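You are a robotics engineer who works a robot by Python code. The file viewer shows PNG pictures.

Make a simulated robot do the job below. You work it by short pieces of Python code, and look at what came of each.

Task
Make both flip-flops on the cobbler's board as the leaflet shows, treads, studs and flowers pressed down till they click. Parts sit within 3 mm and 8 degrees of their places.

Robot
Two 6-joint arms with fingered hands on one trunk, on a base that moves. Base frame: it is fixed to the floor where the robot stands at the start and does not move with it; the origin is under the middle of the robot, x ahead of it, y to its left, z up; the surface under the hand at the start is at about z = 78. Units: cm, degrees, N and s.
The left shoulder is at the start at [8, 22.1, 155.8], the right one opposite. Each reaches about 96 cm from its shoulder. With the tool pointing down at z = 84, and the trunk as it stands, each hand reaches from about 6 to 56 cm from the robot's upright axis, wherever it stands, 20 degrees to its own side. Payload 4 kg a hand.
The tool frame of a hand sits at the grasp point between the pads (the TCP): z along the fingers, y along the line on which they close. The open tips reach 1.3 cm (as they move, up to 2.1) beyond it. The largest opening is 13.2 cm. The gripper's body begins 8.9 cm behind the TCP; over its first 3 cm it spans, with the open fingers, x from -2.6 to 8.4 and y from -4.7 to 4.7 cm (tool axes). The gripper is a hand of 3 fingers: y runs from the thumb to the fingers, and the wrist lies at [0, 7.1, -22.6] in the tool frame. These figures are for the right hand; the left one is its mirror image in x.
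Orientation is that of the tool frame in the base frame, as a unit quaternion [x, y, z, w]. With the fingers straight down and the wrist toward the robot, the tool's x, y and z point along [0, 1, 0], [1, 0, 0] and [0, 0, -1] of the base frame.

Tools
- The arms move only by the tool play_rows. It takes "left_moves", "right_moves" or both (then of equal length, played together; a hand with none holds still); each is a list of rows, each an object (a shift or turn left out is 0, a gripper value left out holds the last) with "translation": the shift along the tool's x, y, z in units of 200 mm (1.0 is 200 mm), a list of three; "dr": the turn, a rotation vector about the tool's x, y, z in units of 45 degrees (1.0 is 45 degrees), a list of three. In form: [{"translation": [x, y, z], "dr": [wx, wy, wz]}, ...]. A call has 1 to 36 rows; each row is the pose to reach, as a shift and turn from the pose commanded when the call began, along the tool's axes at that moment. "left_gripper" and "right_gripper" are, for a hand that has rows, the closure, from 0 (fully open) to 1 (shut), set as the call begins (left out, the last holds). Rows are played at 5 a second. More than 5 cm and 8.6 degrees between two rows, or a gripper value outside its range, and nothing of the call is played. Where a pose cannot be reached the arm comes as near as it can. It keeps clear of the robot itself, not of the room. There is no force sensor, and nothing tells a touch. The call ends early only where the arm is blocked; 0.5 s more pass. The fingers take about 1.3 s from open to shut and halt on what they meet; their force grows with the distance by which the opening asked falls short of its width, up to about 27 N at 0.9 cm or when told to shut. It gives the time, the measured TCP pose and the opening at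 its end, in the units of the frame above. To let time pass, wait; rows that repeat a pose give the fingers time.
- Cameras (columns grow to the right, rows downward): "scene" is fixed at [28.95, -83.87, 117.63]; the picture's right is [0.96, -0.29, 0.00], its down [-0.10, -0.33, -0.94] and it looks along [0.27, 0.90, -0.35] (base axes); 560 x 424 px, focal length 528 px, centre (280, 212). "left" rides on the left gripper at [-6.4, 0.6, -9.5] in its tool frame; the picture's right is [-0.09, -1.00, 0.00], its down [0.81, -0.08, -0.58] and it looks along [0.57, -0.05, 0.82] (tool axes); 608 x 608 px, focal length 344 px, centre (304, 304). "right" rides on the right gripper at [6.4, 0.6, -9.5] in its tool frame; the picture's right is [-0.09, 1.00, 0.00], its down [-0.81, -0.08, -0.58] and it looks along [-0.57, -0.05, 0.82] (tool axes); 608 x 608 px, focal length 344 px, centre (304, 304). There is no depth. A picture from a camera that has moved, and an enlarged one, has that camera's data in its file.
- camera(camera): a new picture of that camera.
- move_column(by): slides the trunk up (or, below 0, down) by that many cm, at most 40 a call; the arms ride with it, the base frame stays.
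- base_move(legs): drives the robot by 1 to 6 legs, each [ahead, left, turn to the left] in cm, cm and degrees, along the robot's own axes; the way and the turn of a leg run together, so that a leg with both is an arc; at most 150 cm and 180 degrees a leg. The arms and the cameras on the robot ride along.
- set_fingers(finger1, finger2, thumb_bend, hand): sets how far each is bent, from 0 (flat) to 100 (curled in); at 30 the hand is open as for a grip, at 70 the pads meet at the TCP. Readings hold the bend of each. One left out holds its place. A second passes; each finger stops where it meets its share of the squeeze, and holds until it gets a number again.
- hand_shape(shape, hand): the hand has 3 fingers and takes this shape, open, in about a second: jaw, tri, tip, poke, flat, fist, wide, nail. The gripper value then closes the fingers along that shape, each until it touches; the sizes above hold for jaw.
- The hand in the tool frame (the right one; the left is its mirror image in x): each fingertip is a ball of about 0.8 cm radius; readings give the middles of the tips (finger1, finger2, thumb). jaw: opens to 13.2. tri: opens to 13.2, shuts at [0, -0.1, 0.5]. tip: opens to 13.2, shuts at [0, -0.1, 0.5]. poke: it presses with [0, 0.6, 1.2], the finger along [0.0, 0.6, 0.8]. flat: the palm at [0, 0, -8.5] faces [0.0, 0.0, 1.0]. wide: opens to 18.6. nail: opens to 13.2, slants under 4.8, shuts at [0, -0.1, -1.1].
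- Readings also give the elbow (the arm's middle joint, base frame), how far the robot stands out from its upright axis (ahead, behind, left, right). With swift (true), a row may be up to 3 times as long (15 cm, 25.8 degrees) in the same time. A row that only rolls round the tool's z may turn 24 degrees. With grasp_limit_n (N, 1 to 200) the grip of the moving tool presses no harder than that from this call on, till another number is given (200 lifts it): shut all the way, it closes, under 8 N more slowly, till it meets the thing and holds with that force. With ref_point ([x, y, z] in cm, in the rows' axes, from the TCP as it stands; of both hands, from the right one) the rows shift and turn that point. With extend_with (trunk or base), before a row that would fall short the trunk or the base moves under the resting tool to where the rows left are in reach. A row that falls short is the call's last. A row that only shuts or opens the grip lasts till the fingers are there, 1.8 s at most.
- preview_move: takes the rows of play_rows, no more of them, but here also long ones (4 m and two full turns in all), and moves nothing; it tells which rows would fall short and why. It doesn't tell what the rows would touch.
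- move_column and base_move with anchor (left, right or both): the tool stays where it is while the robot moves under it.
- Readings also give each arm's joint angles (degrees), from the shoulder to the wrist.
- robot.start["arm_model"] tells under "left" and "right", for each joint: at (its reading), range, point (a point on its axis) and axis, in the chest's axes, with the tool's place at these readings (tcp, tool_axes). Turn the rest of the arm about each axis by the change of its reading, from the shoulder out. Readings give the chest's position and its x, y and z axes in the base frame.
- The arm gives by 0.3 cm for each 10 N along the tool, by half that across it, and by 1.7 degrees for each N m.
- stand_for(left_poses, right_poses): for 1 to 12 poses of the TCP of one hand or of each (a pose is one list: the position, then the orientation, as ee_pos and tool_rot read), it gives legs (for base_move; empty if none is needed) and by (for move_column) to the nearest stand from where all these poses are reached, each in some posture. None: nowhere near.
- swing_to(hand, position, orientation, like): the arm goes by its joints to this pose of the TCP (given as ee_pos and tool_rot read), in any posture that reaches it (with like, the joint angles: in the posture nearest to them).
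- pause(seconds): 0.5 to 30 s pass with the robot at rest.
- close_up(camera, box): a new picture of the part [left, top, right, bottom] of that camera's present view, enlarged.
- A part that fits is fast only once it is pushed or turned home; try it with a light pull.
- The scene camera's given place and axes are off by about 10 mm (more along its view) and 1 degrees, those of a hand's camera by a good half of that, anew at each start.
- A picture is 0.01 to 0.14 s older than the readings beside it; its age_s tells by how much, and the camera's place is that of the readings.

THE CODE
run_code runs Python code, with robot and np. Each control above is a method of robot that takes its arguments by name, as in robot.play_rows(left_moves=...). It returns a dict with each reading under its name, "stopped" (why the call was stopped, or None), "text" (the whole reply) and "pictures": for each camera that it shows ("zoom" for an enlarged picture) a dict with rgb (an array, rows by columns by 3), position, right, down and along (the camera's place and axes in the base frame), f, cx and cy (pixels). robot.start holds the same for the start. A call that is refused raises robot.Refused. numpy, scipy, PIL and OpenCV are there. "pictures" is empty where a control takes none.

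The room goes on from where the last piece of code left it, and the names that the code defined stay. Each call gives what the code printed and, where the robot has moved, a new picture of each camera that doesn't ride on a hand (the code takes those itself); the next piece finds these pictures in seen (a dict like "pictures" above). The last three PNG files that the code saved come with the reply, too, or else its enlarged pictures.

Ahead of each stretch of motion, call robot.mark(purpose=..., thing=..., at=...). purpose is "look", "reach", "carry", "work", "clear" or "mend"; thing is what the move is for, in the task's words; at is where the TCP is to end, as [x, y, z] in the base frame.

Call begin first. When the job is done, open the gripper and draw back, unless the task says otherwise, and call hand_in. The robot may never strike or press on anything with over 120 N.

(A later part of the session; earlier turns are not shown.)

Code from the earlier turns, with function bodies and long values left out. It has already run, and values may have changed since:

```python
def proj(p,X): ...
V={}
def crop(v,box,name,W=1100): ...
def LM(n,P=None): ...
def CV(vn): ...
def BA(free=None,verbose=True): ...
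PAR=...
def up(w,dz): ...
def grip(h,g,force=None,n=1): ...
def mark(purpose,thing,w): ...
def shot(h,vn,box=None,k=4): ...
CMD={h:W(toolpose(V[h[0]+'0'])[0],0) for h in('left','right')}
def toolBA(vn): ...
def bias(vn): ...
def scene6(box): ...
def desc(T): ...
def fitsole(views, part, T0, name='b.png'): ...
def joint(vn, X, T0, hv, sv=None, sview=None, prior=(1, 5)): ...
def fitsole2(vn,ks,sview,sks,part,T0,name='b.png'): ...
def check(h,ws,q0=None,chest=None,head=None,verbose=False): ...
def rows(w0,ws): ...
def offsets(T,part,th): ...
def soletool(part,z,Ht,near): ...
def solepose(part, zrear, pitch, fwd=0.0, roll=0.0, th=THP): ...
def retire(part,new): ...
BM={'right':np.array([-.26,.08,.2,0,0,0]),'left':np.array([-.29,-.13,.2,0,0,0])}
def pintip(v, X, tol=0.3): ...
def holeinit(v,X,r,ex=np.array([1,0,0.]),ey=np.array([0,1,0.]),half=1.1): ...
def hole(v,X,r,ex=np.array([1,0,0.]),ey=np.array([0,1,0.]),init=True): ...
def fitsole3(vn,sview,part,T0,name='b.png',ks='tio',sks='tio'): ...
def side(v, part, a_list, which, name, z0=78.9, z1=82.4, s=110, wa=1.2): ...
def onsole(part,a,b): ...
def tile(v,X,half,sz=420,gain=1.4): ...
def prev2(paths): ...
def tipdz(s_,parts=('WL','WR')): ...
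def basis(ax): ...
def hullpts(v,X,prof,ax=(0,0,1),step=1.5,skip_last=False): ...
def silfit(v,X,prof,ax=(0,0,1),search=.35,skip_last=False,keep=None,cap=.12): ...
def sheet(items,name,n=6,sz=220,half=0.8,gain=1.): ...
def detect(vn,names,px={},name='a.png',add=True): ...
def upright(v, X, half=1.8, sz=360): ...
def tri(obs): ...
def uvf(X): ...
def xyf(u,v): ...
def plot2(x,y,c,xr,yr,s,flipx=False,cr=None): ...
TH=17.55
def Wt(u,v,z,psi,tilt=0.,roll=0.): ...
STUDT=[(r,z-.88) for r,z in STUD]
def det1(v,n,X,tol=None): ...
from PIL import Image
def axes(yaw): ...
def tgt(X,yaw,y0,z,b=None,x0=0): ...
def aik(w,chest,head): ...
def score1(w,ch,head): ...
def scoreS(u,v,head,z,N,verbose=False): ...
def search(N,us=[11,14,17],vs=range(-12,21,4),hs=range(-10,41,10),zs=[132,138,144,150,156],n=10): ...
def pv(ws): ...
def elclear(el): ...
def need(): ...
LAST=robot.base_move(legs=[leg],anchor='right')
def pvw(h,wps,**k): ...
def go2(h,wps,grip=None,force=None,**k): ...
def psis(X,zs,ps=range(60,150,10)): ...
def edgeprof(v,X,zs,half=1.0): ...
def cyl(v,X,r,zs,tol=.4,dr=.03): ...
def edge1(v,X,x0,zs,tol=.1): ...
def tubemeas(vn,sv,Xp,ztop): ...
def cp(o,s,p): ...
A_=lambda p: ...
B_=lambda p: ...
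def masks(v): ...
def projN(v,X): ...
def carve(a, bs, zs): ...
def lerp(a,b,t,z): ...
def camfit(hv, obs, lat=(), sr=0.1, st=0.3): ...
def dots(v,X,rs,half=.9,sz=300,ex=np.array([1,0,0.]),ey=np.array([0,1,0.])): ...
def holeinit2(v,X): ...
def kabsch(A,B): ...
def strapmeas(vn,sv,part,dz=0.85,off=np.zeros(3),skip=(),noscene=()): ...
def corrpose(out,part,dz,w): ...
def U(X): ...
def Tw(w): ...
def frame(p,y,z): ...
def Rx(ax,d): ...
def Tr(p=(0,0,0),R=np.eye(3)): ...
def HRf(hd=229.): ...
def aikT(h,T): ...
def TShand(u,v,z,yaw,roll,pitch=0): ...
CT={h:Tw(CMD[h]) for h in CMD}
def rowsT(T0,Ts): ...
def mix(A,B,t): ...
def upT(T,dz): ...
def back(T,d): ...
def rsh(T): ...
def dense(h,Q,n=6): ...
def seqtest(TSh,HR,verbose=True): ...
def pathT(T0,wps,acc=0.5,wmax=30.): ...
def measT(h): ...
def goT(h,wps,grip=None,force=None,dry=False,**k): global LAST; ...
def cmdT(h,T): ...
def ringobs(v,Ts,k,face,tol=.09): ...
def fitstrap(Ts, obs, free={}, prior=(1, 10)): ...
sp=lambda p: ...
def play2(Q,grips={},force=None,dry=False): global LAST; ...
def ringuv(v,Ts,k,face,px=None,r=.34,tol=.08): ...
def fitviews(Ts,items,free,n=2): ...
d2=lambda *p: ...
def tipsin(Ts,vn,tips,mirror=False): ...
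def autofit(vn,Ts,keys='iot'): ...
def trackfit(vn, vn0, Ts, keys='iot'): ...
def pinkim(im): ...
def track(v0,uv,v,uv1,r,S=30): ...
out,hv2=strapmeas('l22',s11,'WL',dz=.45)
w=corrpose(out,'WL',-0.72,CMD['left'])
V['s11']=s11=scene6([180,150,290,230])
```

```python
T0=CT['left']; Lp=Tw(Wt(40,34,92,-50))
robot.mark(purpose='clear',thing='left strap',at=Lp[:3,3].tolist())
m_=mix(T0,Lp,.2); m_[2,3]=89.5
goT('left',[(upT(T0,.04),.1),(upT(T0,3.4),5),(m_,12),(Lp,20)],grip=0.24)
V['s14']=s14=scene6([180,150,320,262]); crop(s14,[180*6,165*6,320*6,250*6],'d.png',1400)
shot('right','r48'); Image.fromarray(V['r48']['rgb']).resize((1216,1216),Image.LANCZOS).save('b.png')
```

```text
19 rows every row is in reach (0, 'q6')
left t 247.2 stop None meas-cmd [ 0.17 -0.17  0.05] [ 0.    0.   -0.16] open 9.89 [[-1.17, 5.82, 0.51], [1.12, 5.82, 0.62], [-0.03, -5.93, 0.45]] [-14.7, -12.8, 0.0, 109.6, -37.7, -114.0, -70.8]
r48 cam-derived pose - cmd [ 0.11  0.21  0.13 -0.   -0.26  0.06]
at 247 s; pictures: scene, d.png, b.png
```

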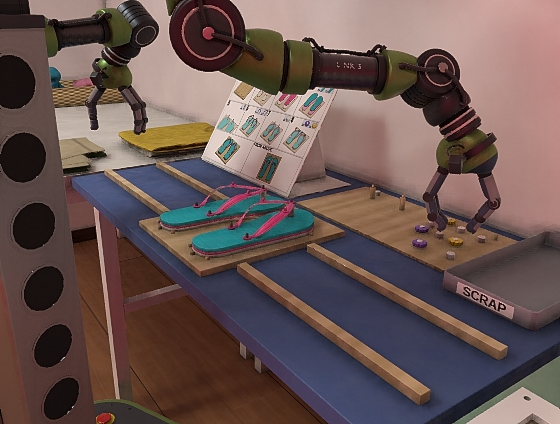

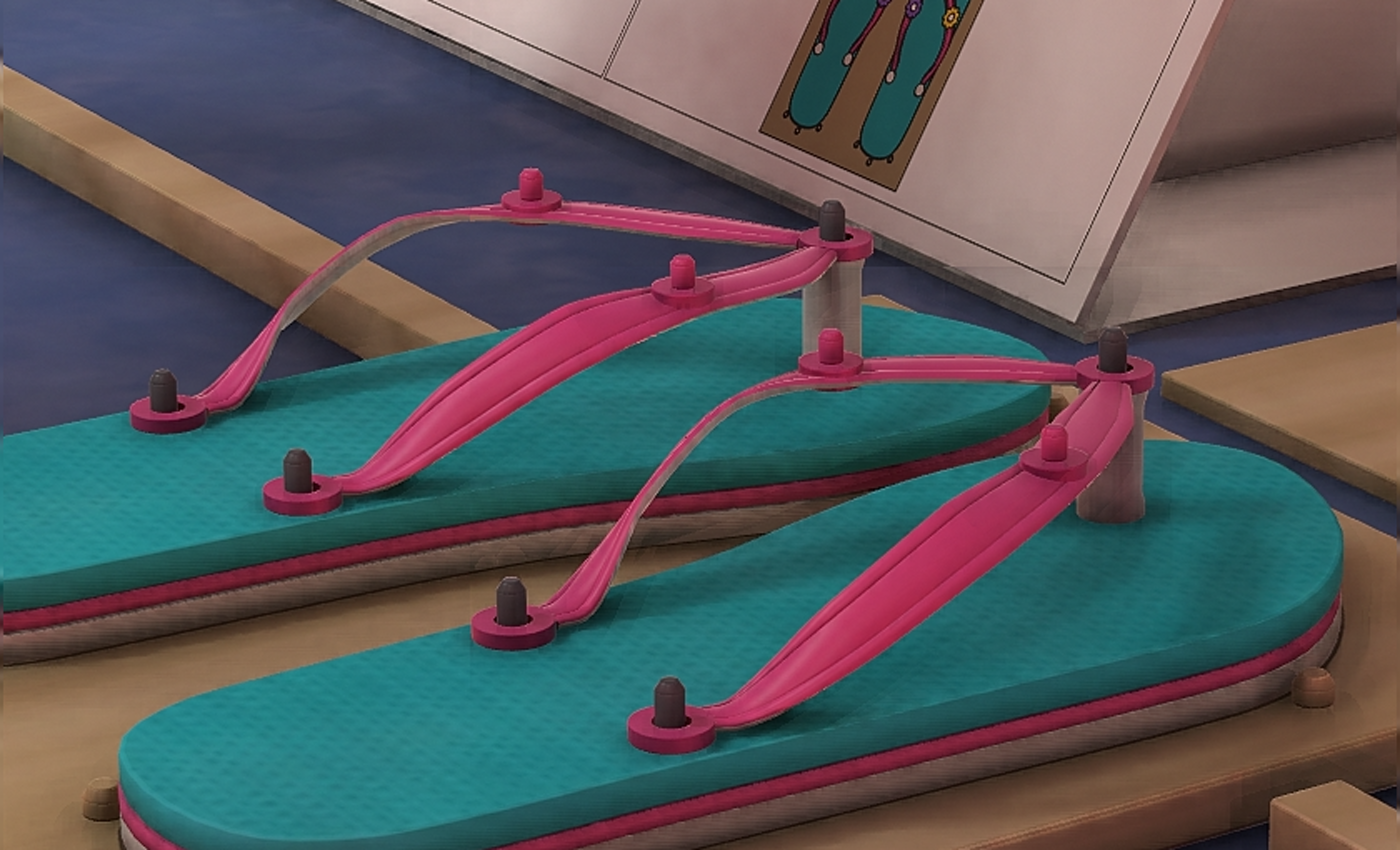

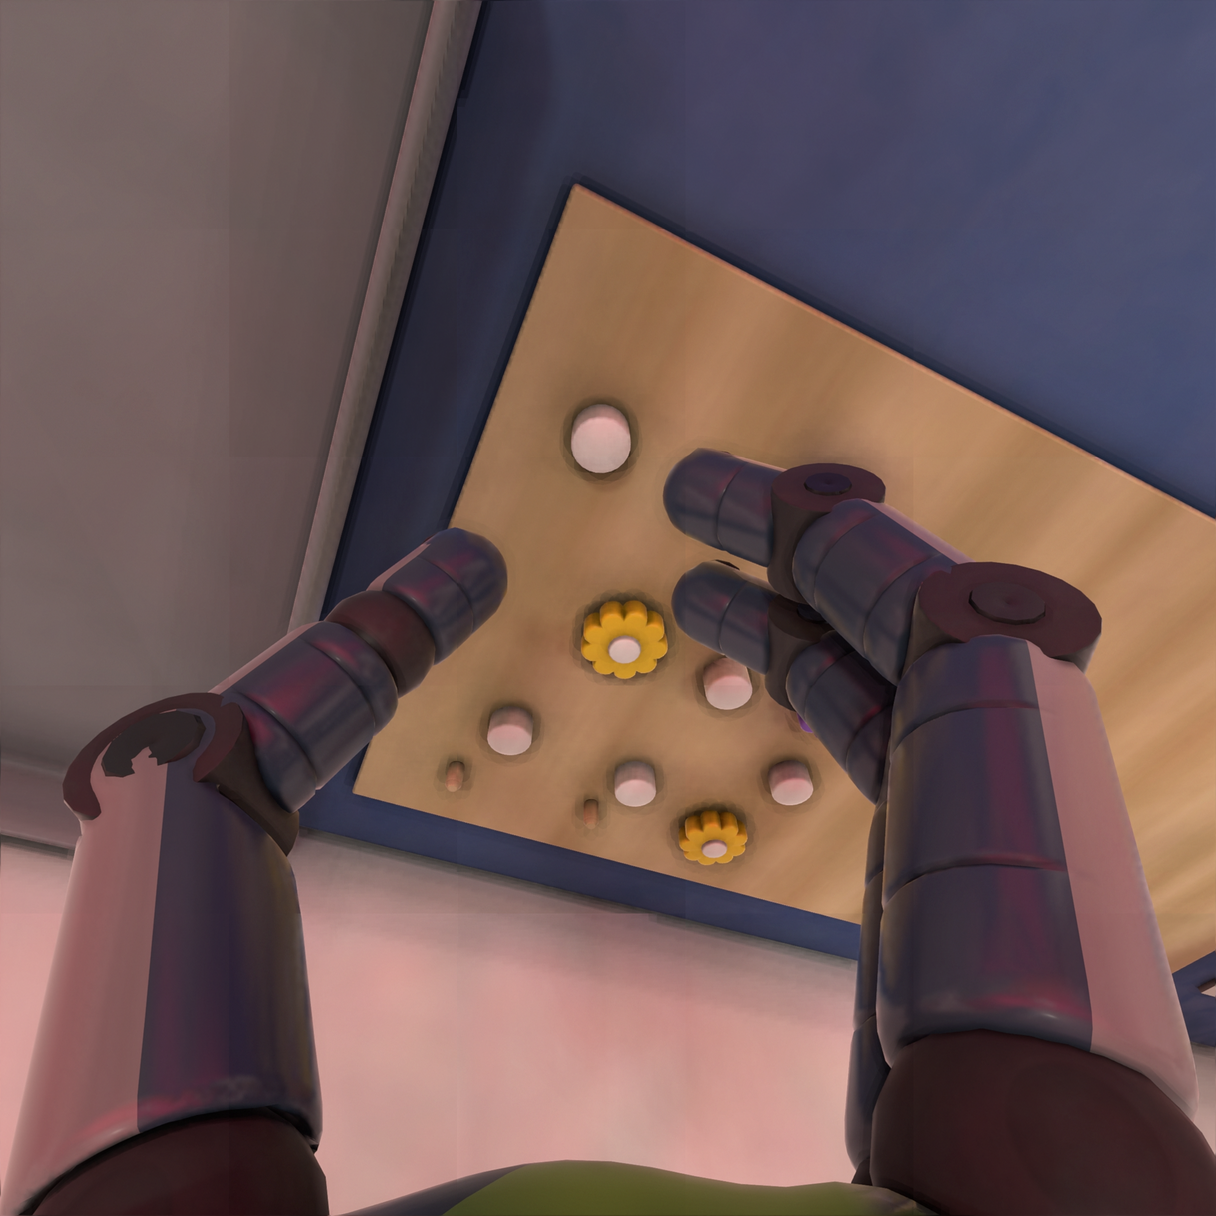

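```python
detect('r48',['st1','fy1','st3','st4','st5','fy2']); BA(free=['e_r48'],verbose=False); print(bias('r48'),CMD['right'],LAST['right_ee_pos'])
# free yaw ranges for the small parts
def clearance(n,psi,left,open_y=2.0):
    ex,ey=axes(TH+psi); X=LM(n)[:2]; y0=.34 if n[0]=='s' else .2
    pts=[(X+(sx*ex+(oy-y0)*ey)[:2],.85) for sx in(-1.2,1.2) for oy in(open_y,open_y+.45)]+[(X+((-oy-.1-y0)*ey)[:2],.92) for oy in (open_y,open_y+.5)]
    ob=[(LM(m)[:2],.71 if m[0]=='s' else 1.28) for m in left if m!=n]+[(LM('tu1')[:2],.25),(LM('tu2')[:2],.25),(np.array(xyf(82.35,-8.42))[:2],1.0),(np.array(xyf(82.35,-17.17))[:2],1.0)]
    return min(np.linalg.norm(p-o)-r-ro for p,r in pts for o,ro in ob)
left=['st1','st2','st3','st4','st5','st6','fp1','fp2','fy1','fy2']
ch=np.array(LAST['chest position']); hd=LAST['robot x, y, heading'][2]
for n in left[:6]:
    print(n,U(LM(n)).round(1),[(p,round(clearance(n,p,left),1),round(score1(tgt(LM(n),TH+p,.3,80.1,np.zeros(3)),ch,hd)[0])) for p in range(60,190,10)])
```

```text
st1 [-0.14  0.14 -0.  ] q 0.539; fy1 [-0.13  0.17  0.01] q 0.542; st3 [-0.14  0.15 -0.  ] q 0.414; st4 [-0.15  0.15 -0.  ] q 0.386; st5 [-0.15  0.16  0.  ] q 0.407; fy2 [-0.1   0.18  0.04] q 0.538; 
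[ 0.246  0.082  0.112 -0.045 -0.248  0.18 ] [ 79.465 -15.381  84.87  137.55    0.      0.   ] [79.59, -15.35, 84.89]
st1 [ 71.1 -38.5  79.5] [(60, np.float64(1.7), 26), (70, np.float64(1.7), 29), (80, np.float64(1.8), 32), (90, np.float64(2.0), 34), (100, np.float64(2.0), 37), (110, np.float64(1.8), 38), (120, np.float64(1.7), 34), (130, np.float64(1.7), 29), (140, np.float64(1.8), 26), (150, np.float64(2.1), 25), (160, np.float64(2.4), 26), (170, np.float64(2.3), 29), (180, np.float64(1.8), 34)]
st2 [ 76.9 -31.5  79.5] [(60, np.float64(-0.7), 15), (70, np.float64(-1.0), 19), (80, np.float64(-1.3), 23), (90, np.float64(-1.3), 26), (100, np.float64(-0.9), 29), (110, np.float64(-0.5), 31), (120, np.float64(-0.7), 33), (130, np.float64(-0.9), 34), (140, np.float64(-0.8), 29), (150, np.float64(-0.5), 26), (160, np.float64(-0.1), 24), (170, np.float64(0.2), 25), (180, np.float64(0.5), 28)]
st3 [ 81.6 -37.   79.5] [(60, np.float64(1.0), -99), (70, np.float64(1.3), -9), (80, np.float64(1.5), 0), (90, np.float64(1.3), 6), (100, np.float64(1.1), 10), (110, np.float64(1.0), 14), (120, np.float64(0.8), 17), (130, np.float64(0.4), 19), (140, np.float64(-0.1), 21), (150, np.float64(-0.6), 21), (160, np.float64(-1.0), 20), (170, np.float64(-0.7), 21), (180, np.float64(-0.2), 20)]
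st4 [ 82.4 -32.1  79.5] [(60, np.float64(0.0), -99), (70, np.float64(0.3), -6), (80, np.float64(0.0), 1), (90, np.float64(-0.2), 7), (100, np.float64(-0.3), 12), (110, np.float64(-0.2), 16), (120, np.float64(0.0), 19), (130, np.float64(0.0), 21), (140, np.float64(-0.4), 23), (150, np.float64(-0.8), 23), (160, np.float64(-1.0), 21), (170, np.float64(-0.7), 21), (180, np.float64(-0.3), 24)]
st5 [ 80.1 -27.   79.5] [(60, np.float64(0.5), 5), (70, np.float64(0.9), 10), (80, np.float64(1.2), 14), (90, np.float64(1.5), 18), (100, np.float64(1.2), 22), (110, np.float64(0.8), 25), (120, np.float64(0.5), 27), (130, np.float64(0.0), 29), (140, np.float64(-0.5), 31), (150, np.float64(-0.9), 27), (160, np.float64(-1.2), 24), (170, np.float64(-1.2), 23), (180, np.float64(-0.9), 25)]
st6 [85.  -7.2 79.6] [(60, np.float64(-0.2), -99), (70, np.float64(0.2), -99), (80, np.float64(0.6), -99), (90, np.float64(1.0), -99), (100, np.float64(1.1), -99), (110, np.float64(0.7), -6), (120, np.float64(0.4), 2), (130, np.float64(-0.0), 7), (140, np.float64(-0.3), 11), (150, np.float64(-0.7), 15), (160, np.float64(-1.0), 17), (170, np.float64(-1.3), 19), (180, np.float64(-1.3), 20)]
at 247 s; pictures: a.png
```

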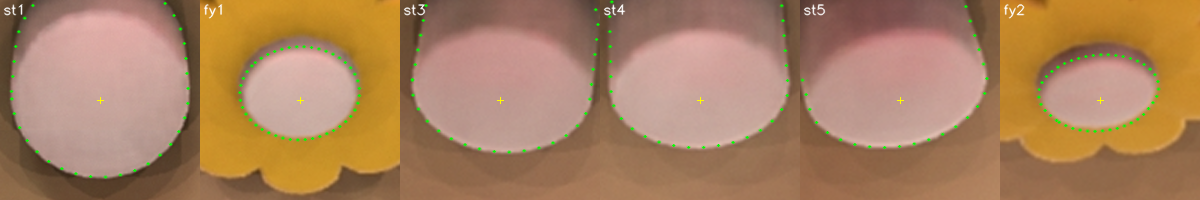

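```python
BM['right']=np.array([.21,0.0,.12,0,0,0.])
def go3(h,wps,**k): return goT(h,[(Tw(w),s) for w,s in wps],**k)
w=tgt(LM('st1'),TH+120,.34,80.15); mark('reach','stud',w)
go3('right',[(up(w,1.2),6),(w,2.5)])
def look(vn,names,n,box=[76,0,532,456]):
    shot('right',vn,box); detect(vn,names); BA(free=['e_'+vn],verbose=False); p,R=toolBA(vn)
    print('bias',bias(vn).round(2),'TCP z %.2f'%p[2],n,'in tool',(R.T@(LM(n)-p)).round(2)); crop(V[vn],[850,750,1650,1450],'b.png',800)
def sview(X,name='d.png',half=16,W_=800):
    uv=proj(s14,X)/6; b=[int(uv[0]-half),int(uv[1]-half*.8),int(uv[0]+half),int(uv[1]+half*.6)]; s=scene6([b[0]-4,b[1]-4,b[2]+4,b[3]+4]); crop(s,[6*x for x in b],name,W_); return s
look('r49',['st1','fy1','st3'],'st1'); s=sview(LM('st1'),half=20)
```

```text
8 rows every row is in reach (34, 'q6b')
right t 249.1 stop None meas-cmd [ 0.06 -0.09  0.13] [ 0.14 -0.31 -0.16] open 2.88 [[1.18, 2.17, 0.64], [-1.18, 2.25, 0.61], [-0.04, -2.42, 0.34]] [50.0, 1.5, 0.0, 75.0, -30.6, -46.1, -129.3]
r49 cam-derived pose - cmd [ 0.31 -0.    0.15 -0.06 -0.31  0.11]
st1 [0.09 0.02 0.06] q 0.543; fy1 [0.1  0.04 0.07] q 0.515; st3 [0.09 0.03 0.06] q 0.353; 
bias [ 0.23 -0.01  0.07 -0.11 -0.28  0.17] TCP z 80.10 st1 in tool [0.01 0.37 0.55]
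at 249 s; pictures: scene, a.png, b.png, d.png
```

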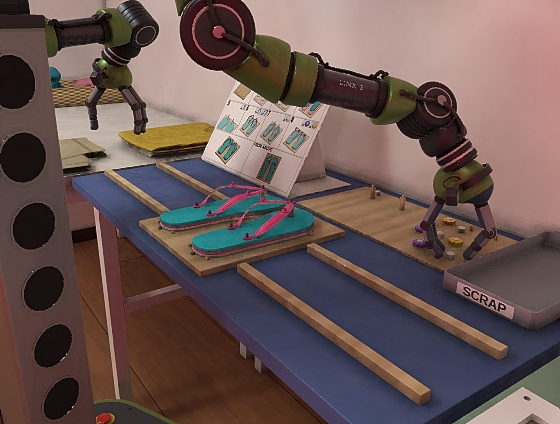

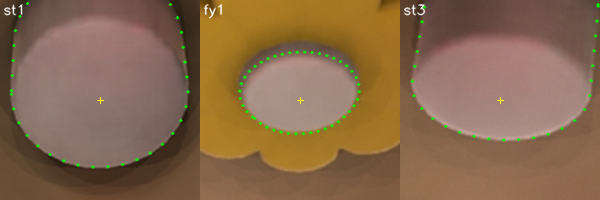

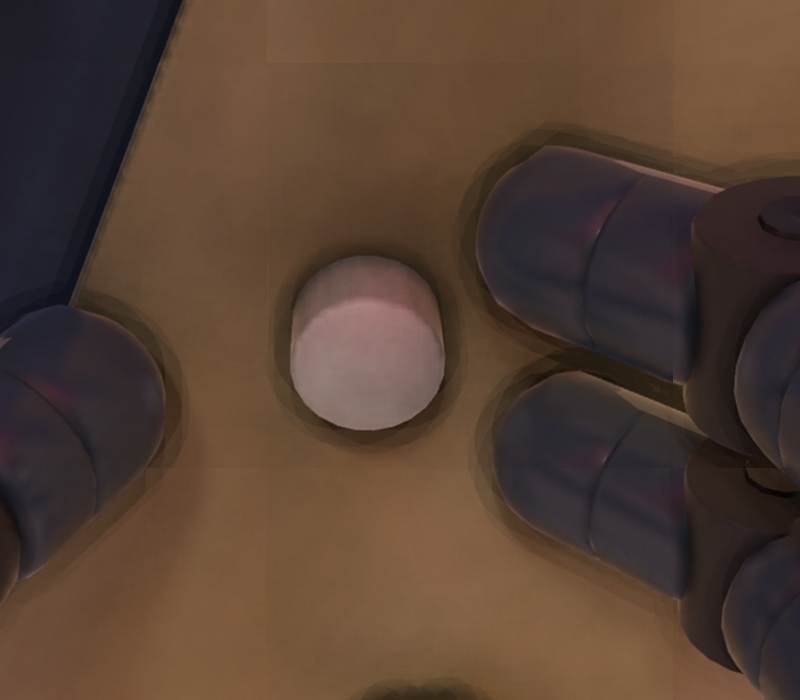

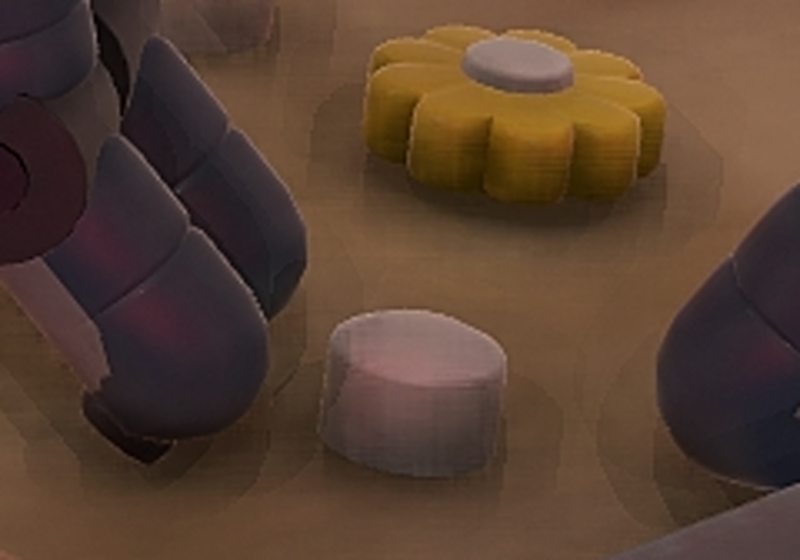

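```python
grip('right',0.962,5)
shot('right','r50',[152,152,456,380]); crop(V['r50'],[850,750,1650,1450],'b.png',800); s=sview(LM('st1'),half=20)
```

```text
right t 250.6 stop None meas [ 79.51 -15.52  80.2  137.44  -0.31   0.14] -cmd [ 0.05 -0.04  0.17 -0.11 -0.31  0.14] open 0.82 tips [[1.21, 1.03, 0.41], [-1.19, 0.98, 0.31], [0.01, -1.08, 0.25]] q [49.9, 1.5, 0.0, 75.1, -30.6, -46.1, -129.3] chest z 151.79
r50 cam-derived pose - cmd [ 0.31  0.04  0.18 -0.03 -0.3   0.11]
at 251 s; pictures: scene, b.png, d.png
```

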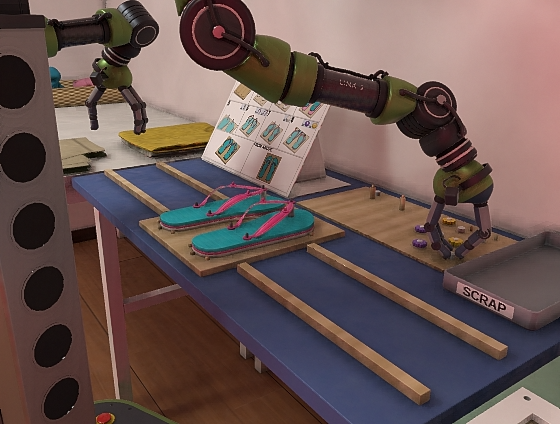

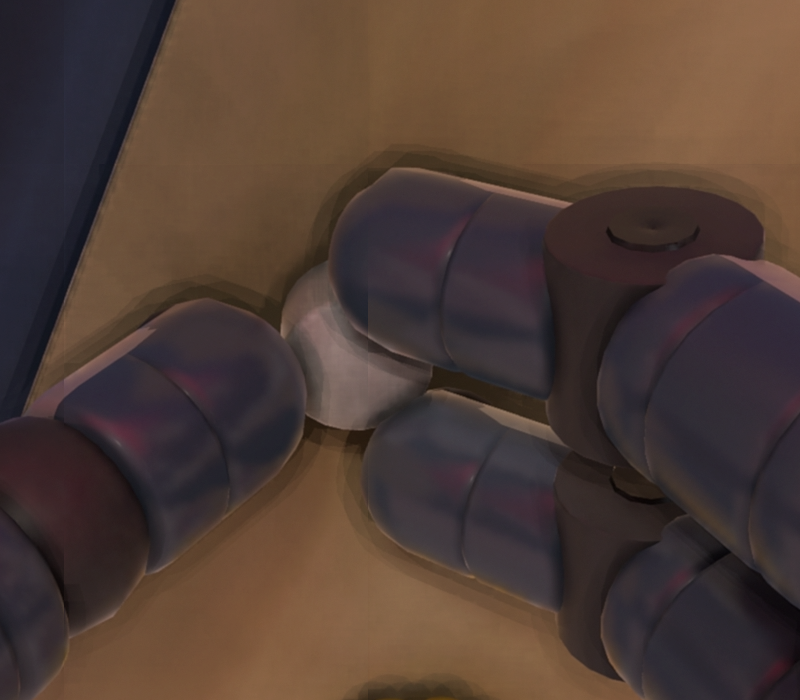

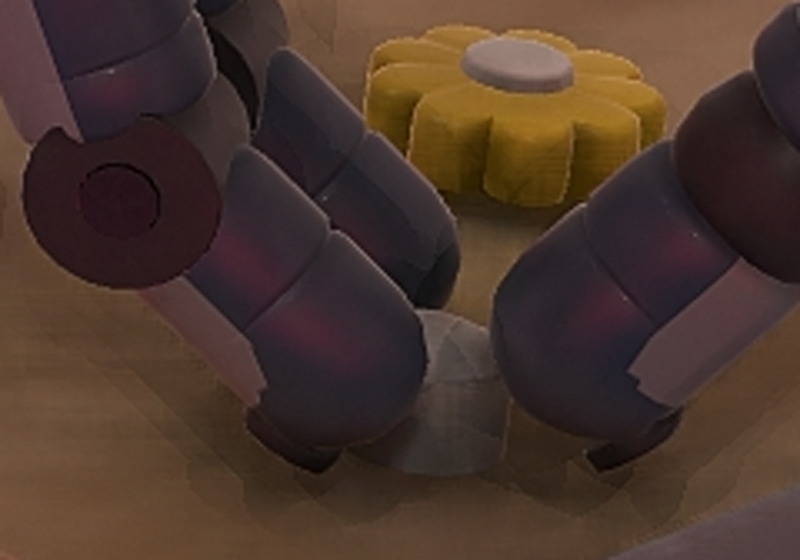

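```python
mark('carry','stud',tgt(LM('WR_o^'),TH+116,.34,82.6))
go3('right',[(up(CMD['right'],.6),1.5),(up(CMD['right'],2),3)])
shot('right','r51',[152,152,456,380]); crop(V['r51'],[850,750,1650,1450],'b.png',800); s=sview(LM('st1')+[0,0,1.3],half=22)
```

```text
7 rows every row is in reach (34, 'q6b')
right t 252.3 stop None meas-cmd [-0.01 -0.07 -0.08] [ 0.2  -0.16 -0.11] open 0.49 [[1.22, 1.15, 0.55], [-1.14, 1.05, 0.51], [0.03, -1.05, 0.45]] [49.9, 0.5, 0.0, 79.5, -29.0, -49.2, -131.7]
r51 cam-derived pose - cmd [ 0.13  0.03  0.06 -0.16 -0.27  0.06]
at 252 s; pictures: scene, b.png, d.png
```

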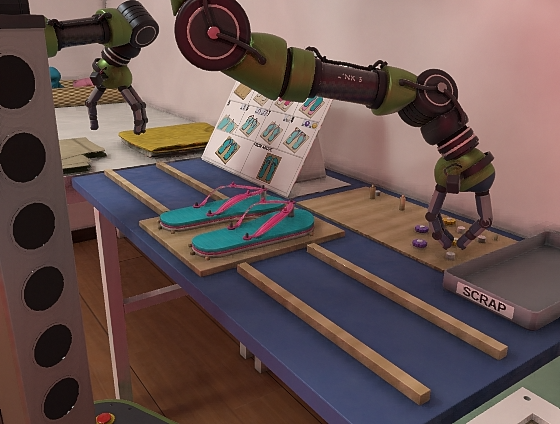

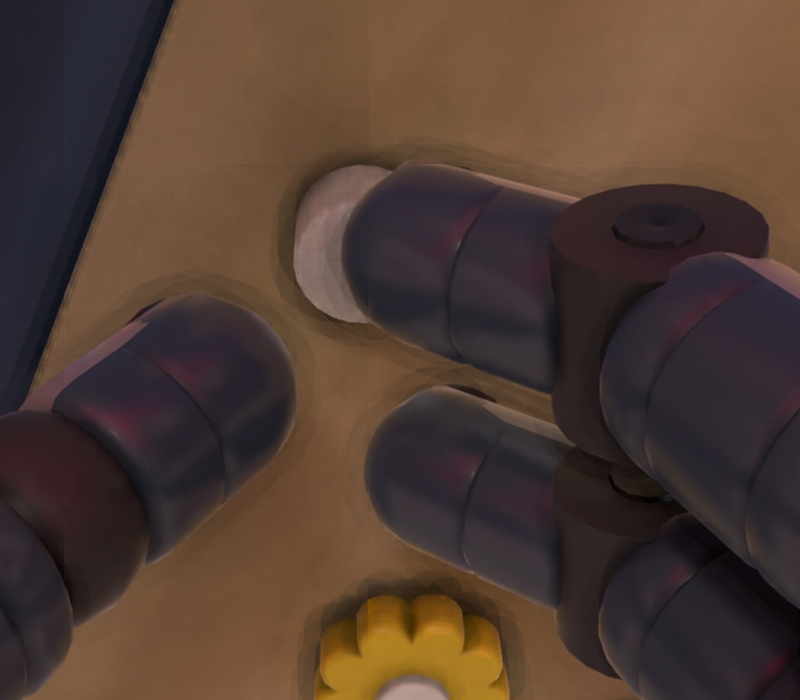

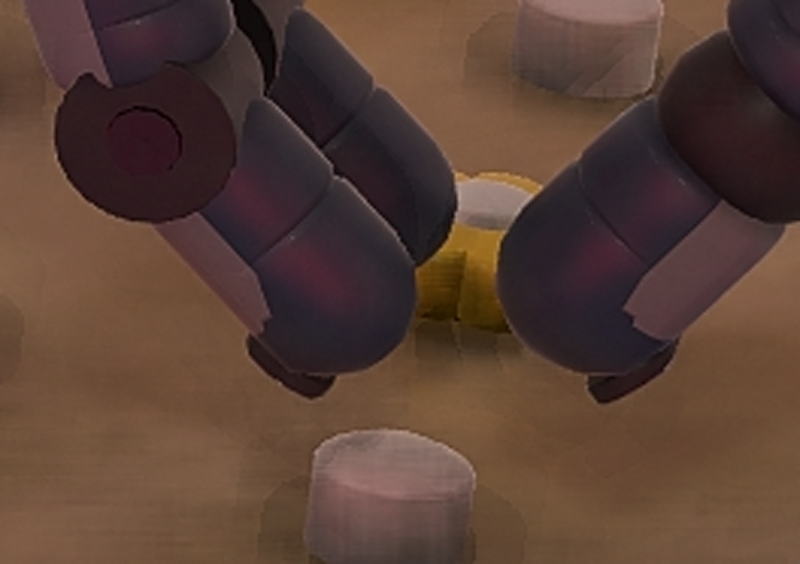

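```python
robot.mark(purpose='mend',thing='stud',at=tgt(LM('st1'),TH+120,.3,79)[:3].tolist())
go3('right',[(up(CMD['right'],2.2),6)],acc=.4)
LAST=robot.hand_shape(shape='nail',hand='right'); print(LAST['right_fingertips'],LAST['right_opening'],LAST['right_bend'])
go3('right',[(up(CMD['right'],-2.2),2.5)],grip=0.8)
print(LAST['right_bend'])
shot('right','r52',[76,76,532,456]); crop(V['r52'],[650,650,1850,1650],'b.png',1000); s=sview(LM('st1')+[0,0,2.5],half=32,W_=1000)
```

```text
4 rows every row is in reach (38, 'q6b')
right t 253.4 stop None meas-cmd [-0.07 -0.08 -0.02] [ 0.2  -0.16 -0.16] open 0.48 [[1.22, 1.15, 0.55], [-1.25, 1.1, 0.51], [0.03, -1.05, 0.45]] [50.0, -0.5, 0.0, 84.5, -27.5, -52.6, -134.1]
[[1.21, 6.98, 0.67], [-1.11, 6.92, 0.7], [0.03, -6.99, 0.61]] 13.11 [32.0, 32.0, 31.0]
7 rows every row is in reach (38, 'q6b')
right t 256.3 stop None meas-cmd [ 0.16 -0.12  0.04] [ 0.2  -0.16 -0.11] open 2.96 [[1.18, 2.23, -1.08], [-1.18, 2.3, -1.06], [-0.05, -2.33, -1.22]] [50.0, 0.5, 0.0, 79.6, -28.9, -49.2, -131.8]
[66.0, 66.0, 48.0]
r52 cam-derived pose - cmd [ 0.13 -0.01  0.09 -0.17 -0.3   0.05]
at 256 s; pictures: scene, b.png, d.png
```

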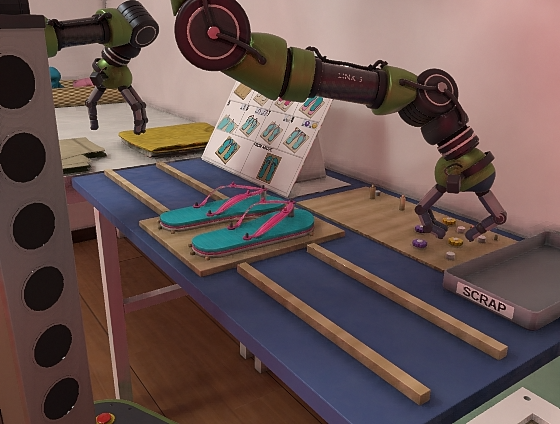

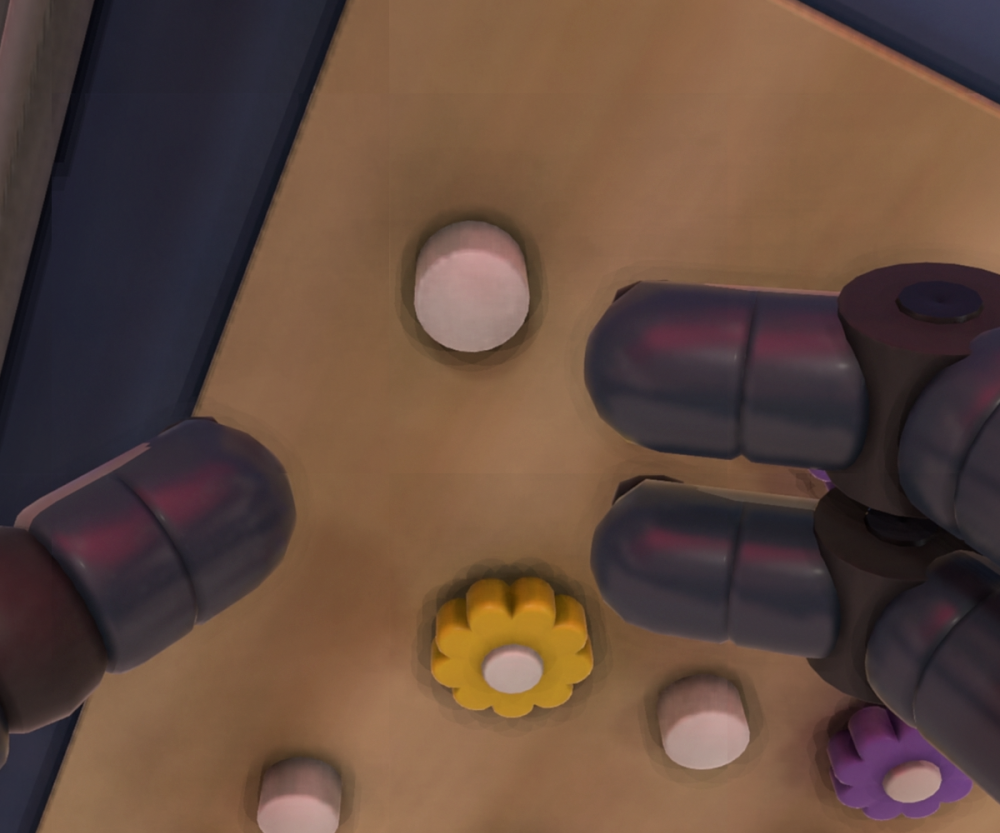

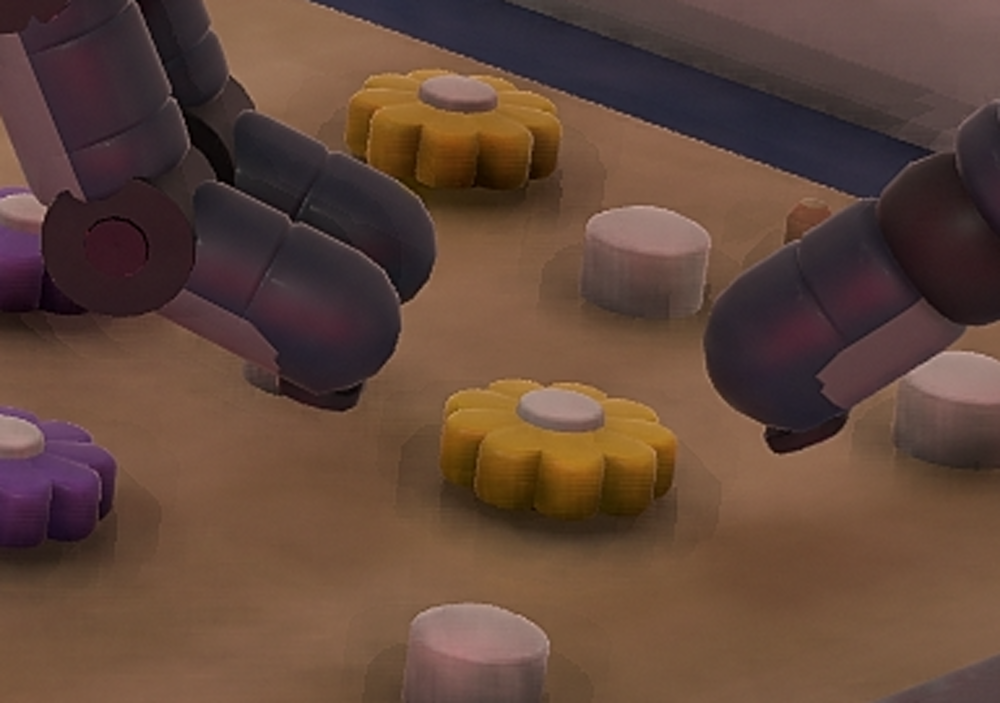

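```python
detect('r52',['fy1','st2','fp2']); BA(free=['e_r52'],verbose=False); print(bias('r52'))
a=silfit(CV('r52'),LM('st1'),STUDT); X1=a['X']; print(X1-LM('st1'))
PAR['st1b']=np.r_[X1[:2],79.55] 
w=tgt(PAR['st1b'],TH+120,.28,78.62); mark('reach','stud',w)
go3('right',[(up(w,1.0),4),(w,2)])
shot('right','r53',[76,76,532,456]); crop(V['r53'],[850,750,1650,1450],'b.png',800); s=sview(LM('st1'),half=24)
detect('r53',['fy1','st2']); BA(free=['e_r53'],verbose=False); p,R=toolBA('r53'); print(p,R.T@(PAR['st1b']-p))
```

```text
fy1 [-0.02  0.07  0.02] q 0.530; st2 [-0.02  0.06  0.02] q 0.374; fp2 [-0.03  0.09  0.03] q 0.474; 
[ 0.168 -0.05   0.051 -0.186 -0.279  0.122]
[-0.07  -0.027 -0.051]
9 rows every row is in reach (32, 'q6b')
right t 258.5 stop None meas-cmd [ 0.12 -0.09 -0.03] [ 0.2  -0.16 -0.11] open 2.74 [[1.2, 2.13, -1.18], [-1.11, 2.15, -1.05], [-0.04, -2.18, -1.25]] [50.0, 2.3, 0.0, 71.3, -32.1, -43.6, -127.2]
r53 cam-derived pose - cmd [ 0.15  0.04  0.17 -0.12 -0.24  0.02]
fy1 [0.01 0.1  0.06] q 0.513; st2 [0.   0.11 0.06] q 0.338; 
[ 79.51  -15.505  78.596] [-0.066  0.271 -0.954]
at 259 s; pictures: scene, b.png, d.png, a.png
```

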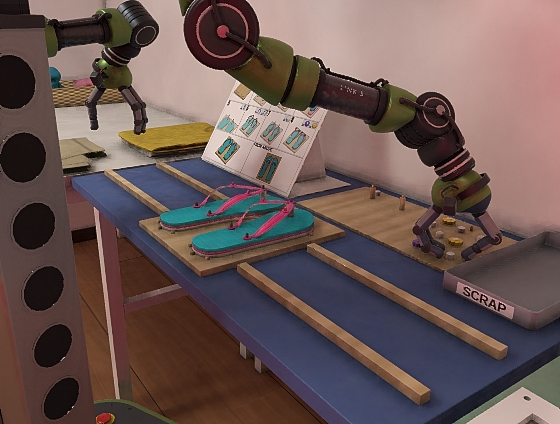

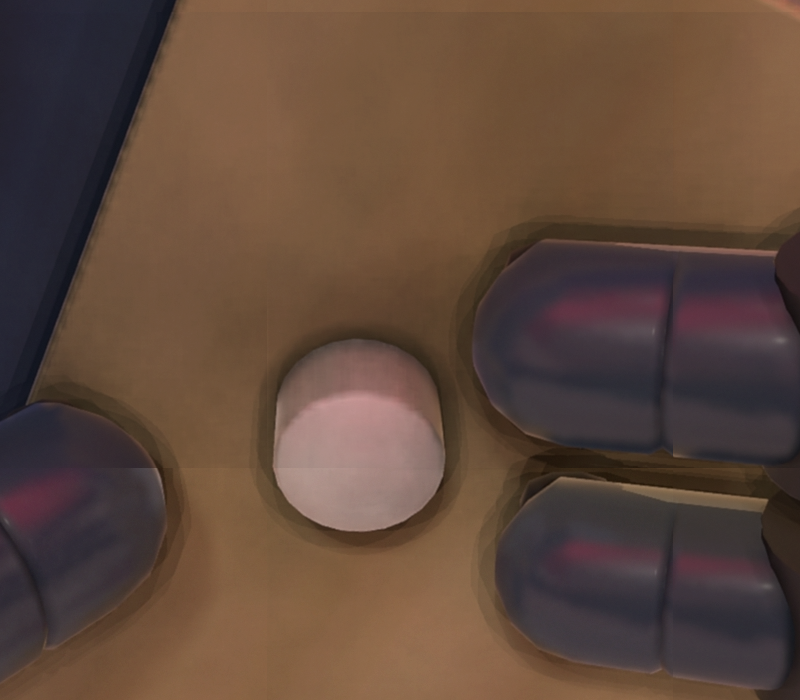

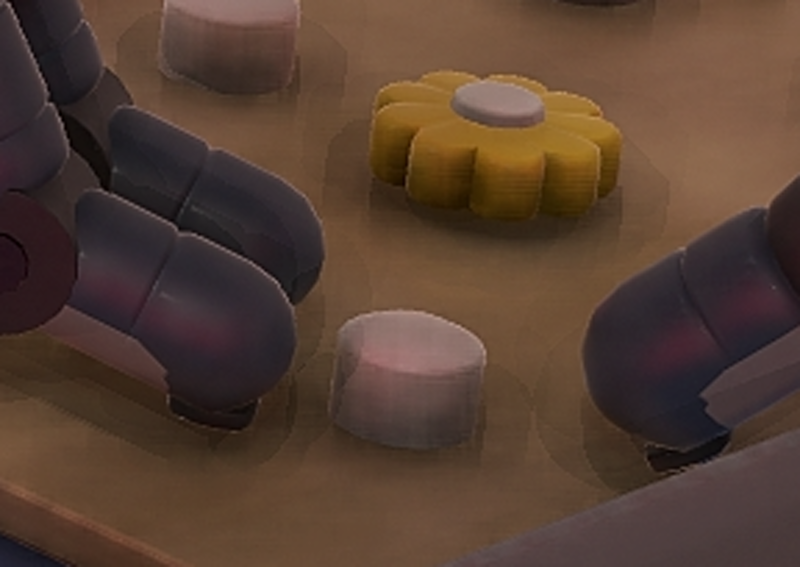

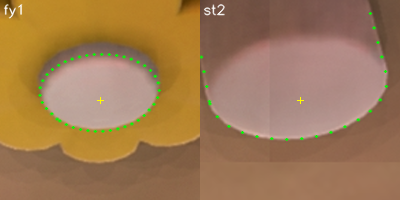

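```python
grip('right',1.0,5)
shot('right','r54',[152,152,456,380]); crop(V['r54'],[850,750,1650,1450],'b.png',800); s=sview(LM('st1'),half=20)
```

```text
right t 260.2 stop None meas [ 79.46 -15.57  78.49 137.44  -0.26  -0.01] -cmd [ 0.11 -0.11 -0.01 -0.11 -0.26 -0.01] open 0.5 tips [[1.2, 0.79, -1.03], [-1.18, 1.0, -1.06], [-0.03, -1.2, -1.26]] q [50.0, 2.3, 0.0, 71.3, -32.0, -43.6, -127.3] chest z 151.79
r54 cam-derived pose - cmd [ 0.15  0.03  0.19 -0.11 -0.26  0.01]
at 260 s; pictures: scene, b.png, d.png
```

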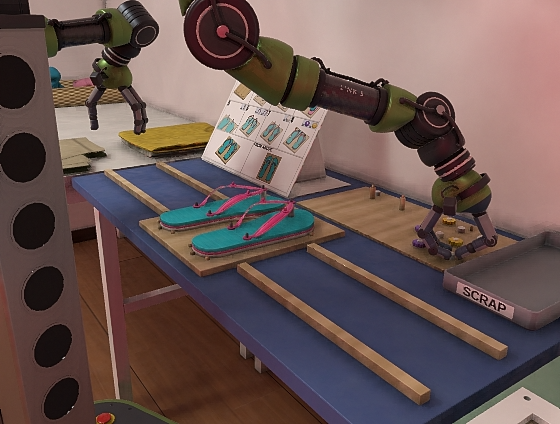

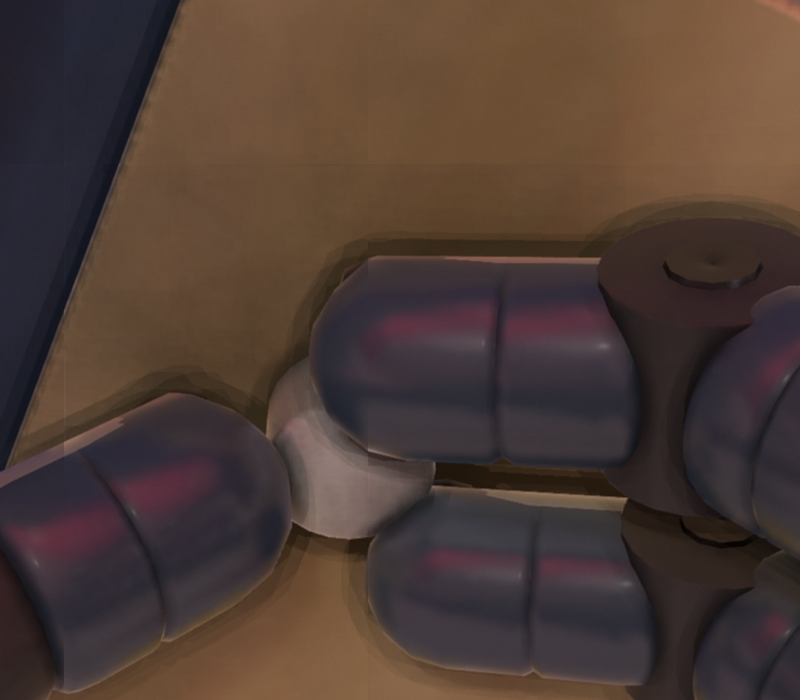

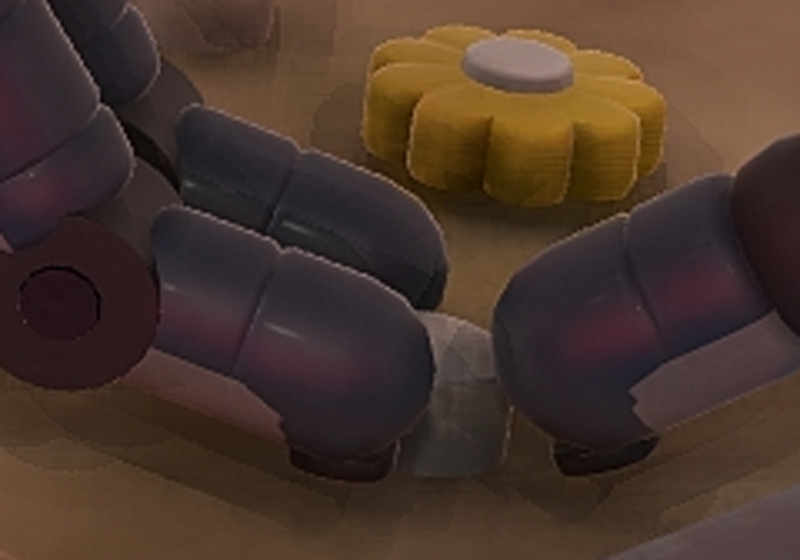

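```python
mark('carry','stud',tgt(LM('WR_o^'),TH+116,.2,81.2))
go3('right',[(up(CMD['right'],2),3.5)])
shot('right','r55',[152,152,456,380]); crop(V['r55'],[850,750,1650,1450],'b.png',800); s=sview(LM('st1')+[0,0,1.3],half=22)
```

```text
6 rows every row is in reach (32, 'q6b')
right t 262.0 stop None meas-cmd [0.35 0.   0.01] [ 0.2  -0.16 -0.11] open 0.01 [[1.25, 0.44, -1.13], [-1.19, 0.67, -0.98], [0.02, -0.82, -1.28]] [49.9, 1.1, 0.0, 76.3, -30.2, -46.9, -129.9]
r55 cam-derived pose - cmd [ 0.2  -0.04  0.19 -0.01 -0.29  0.07]
at 262 s; pictures: scene, b.png, d.png
```

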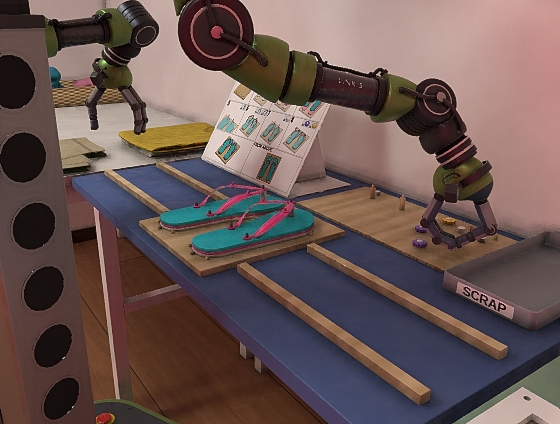

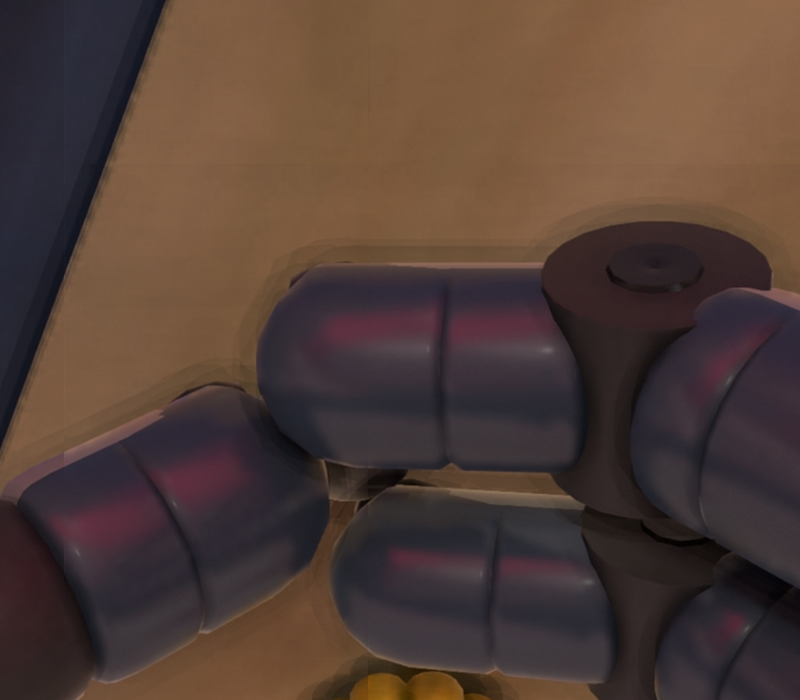

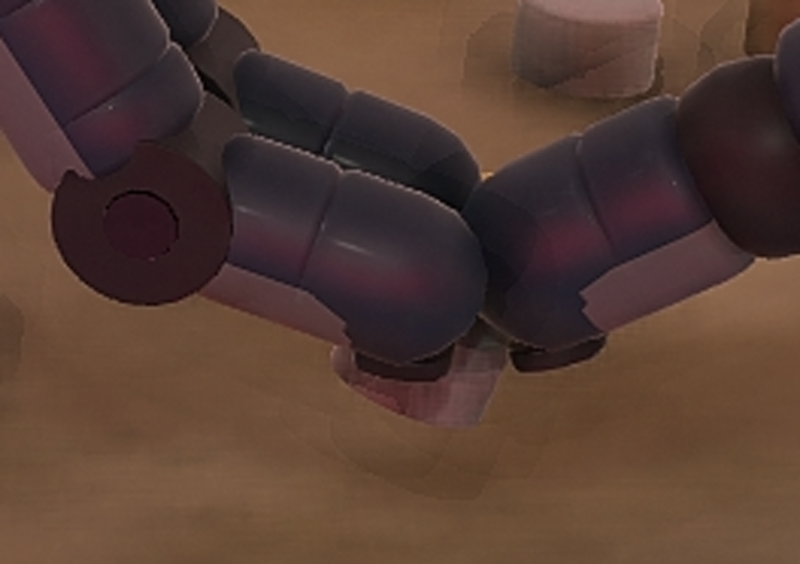

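```python
crop(V['l17'],[560,0,1360,620],'b.png',1200)
crop(V['l19'],[380,0,1480,760],'c.png',1100)
s=sview(LM('st1')+[0,0,1.6],half=11,W_=1000)
print(LAST['right_fingertips'],LAST['right_bend'],LAST['right_ee_pos'])
```

```text
[[1.25, 0.44, -1.13], [-1.19, 0.67, -0.98], [0.02, -0.82, -1.28]] [76.0, 74.0, 59.0] [79.7, -15.46, 80.51]
at 262 s; pictures: b.png, c.png, d.png
```

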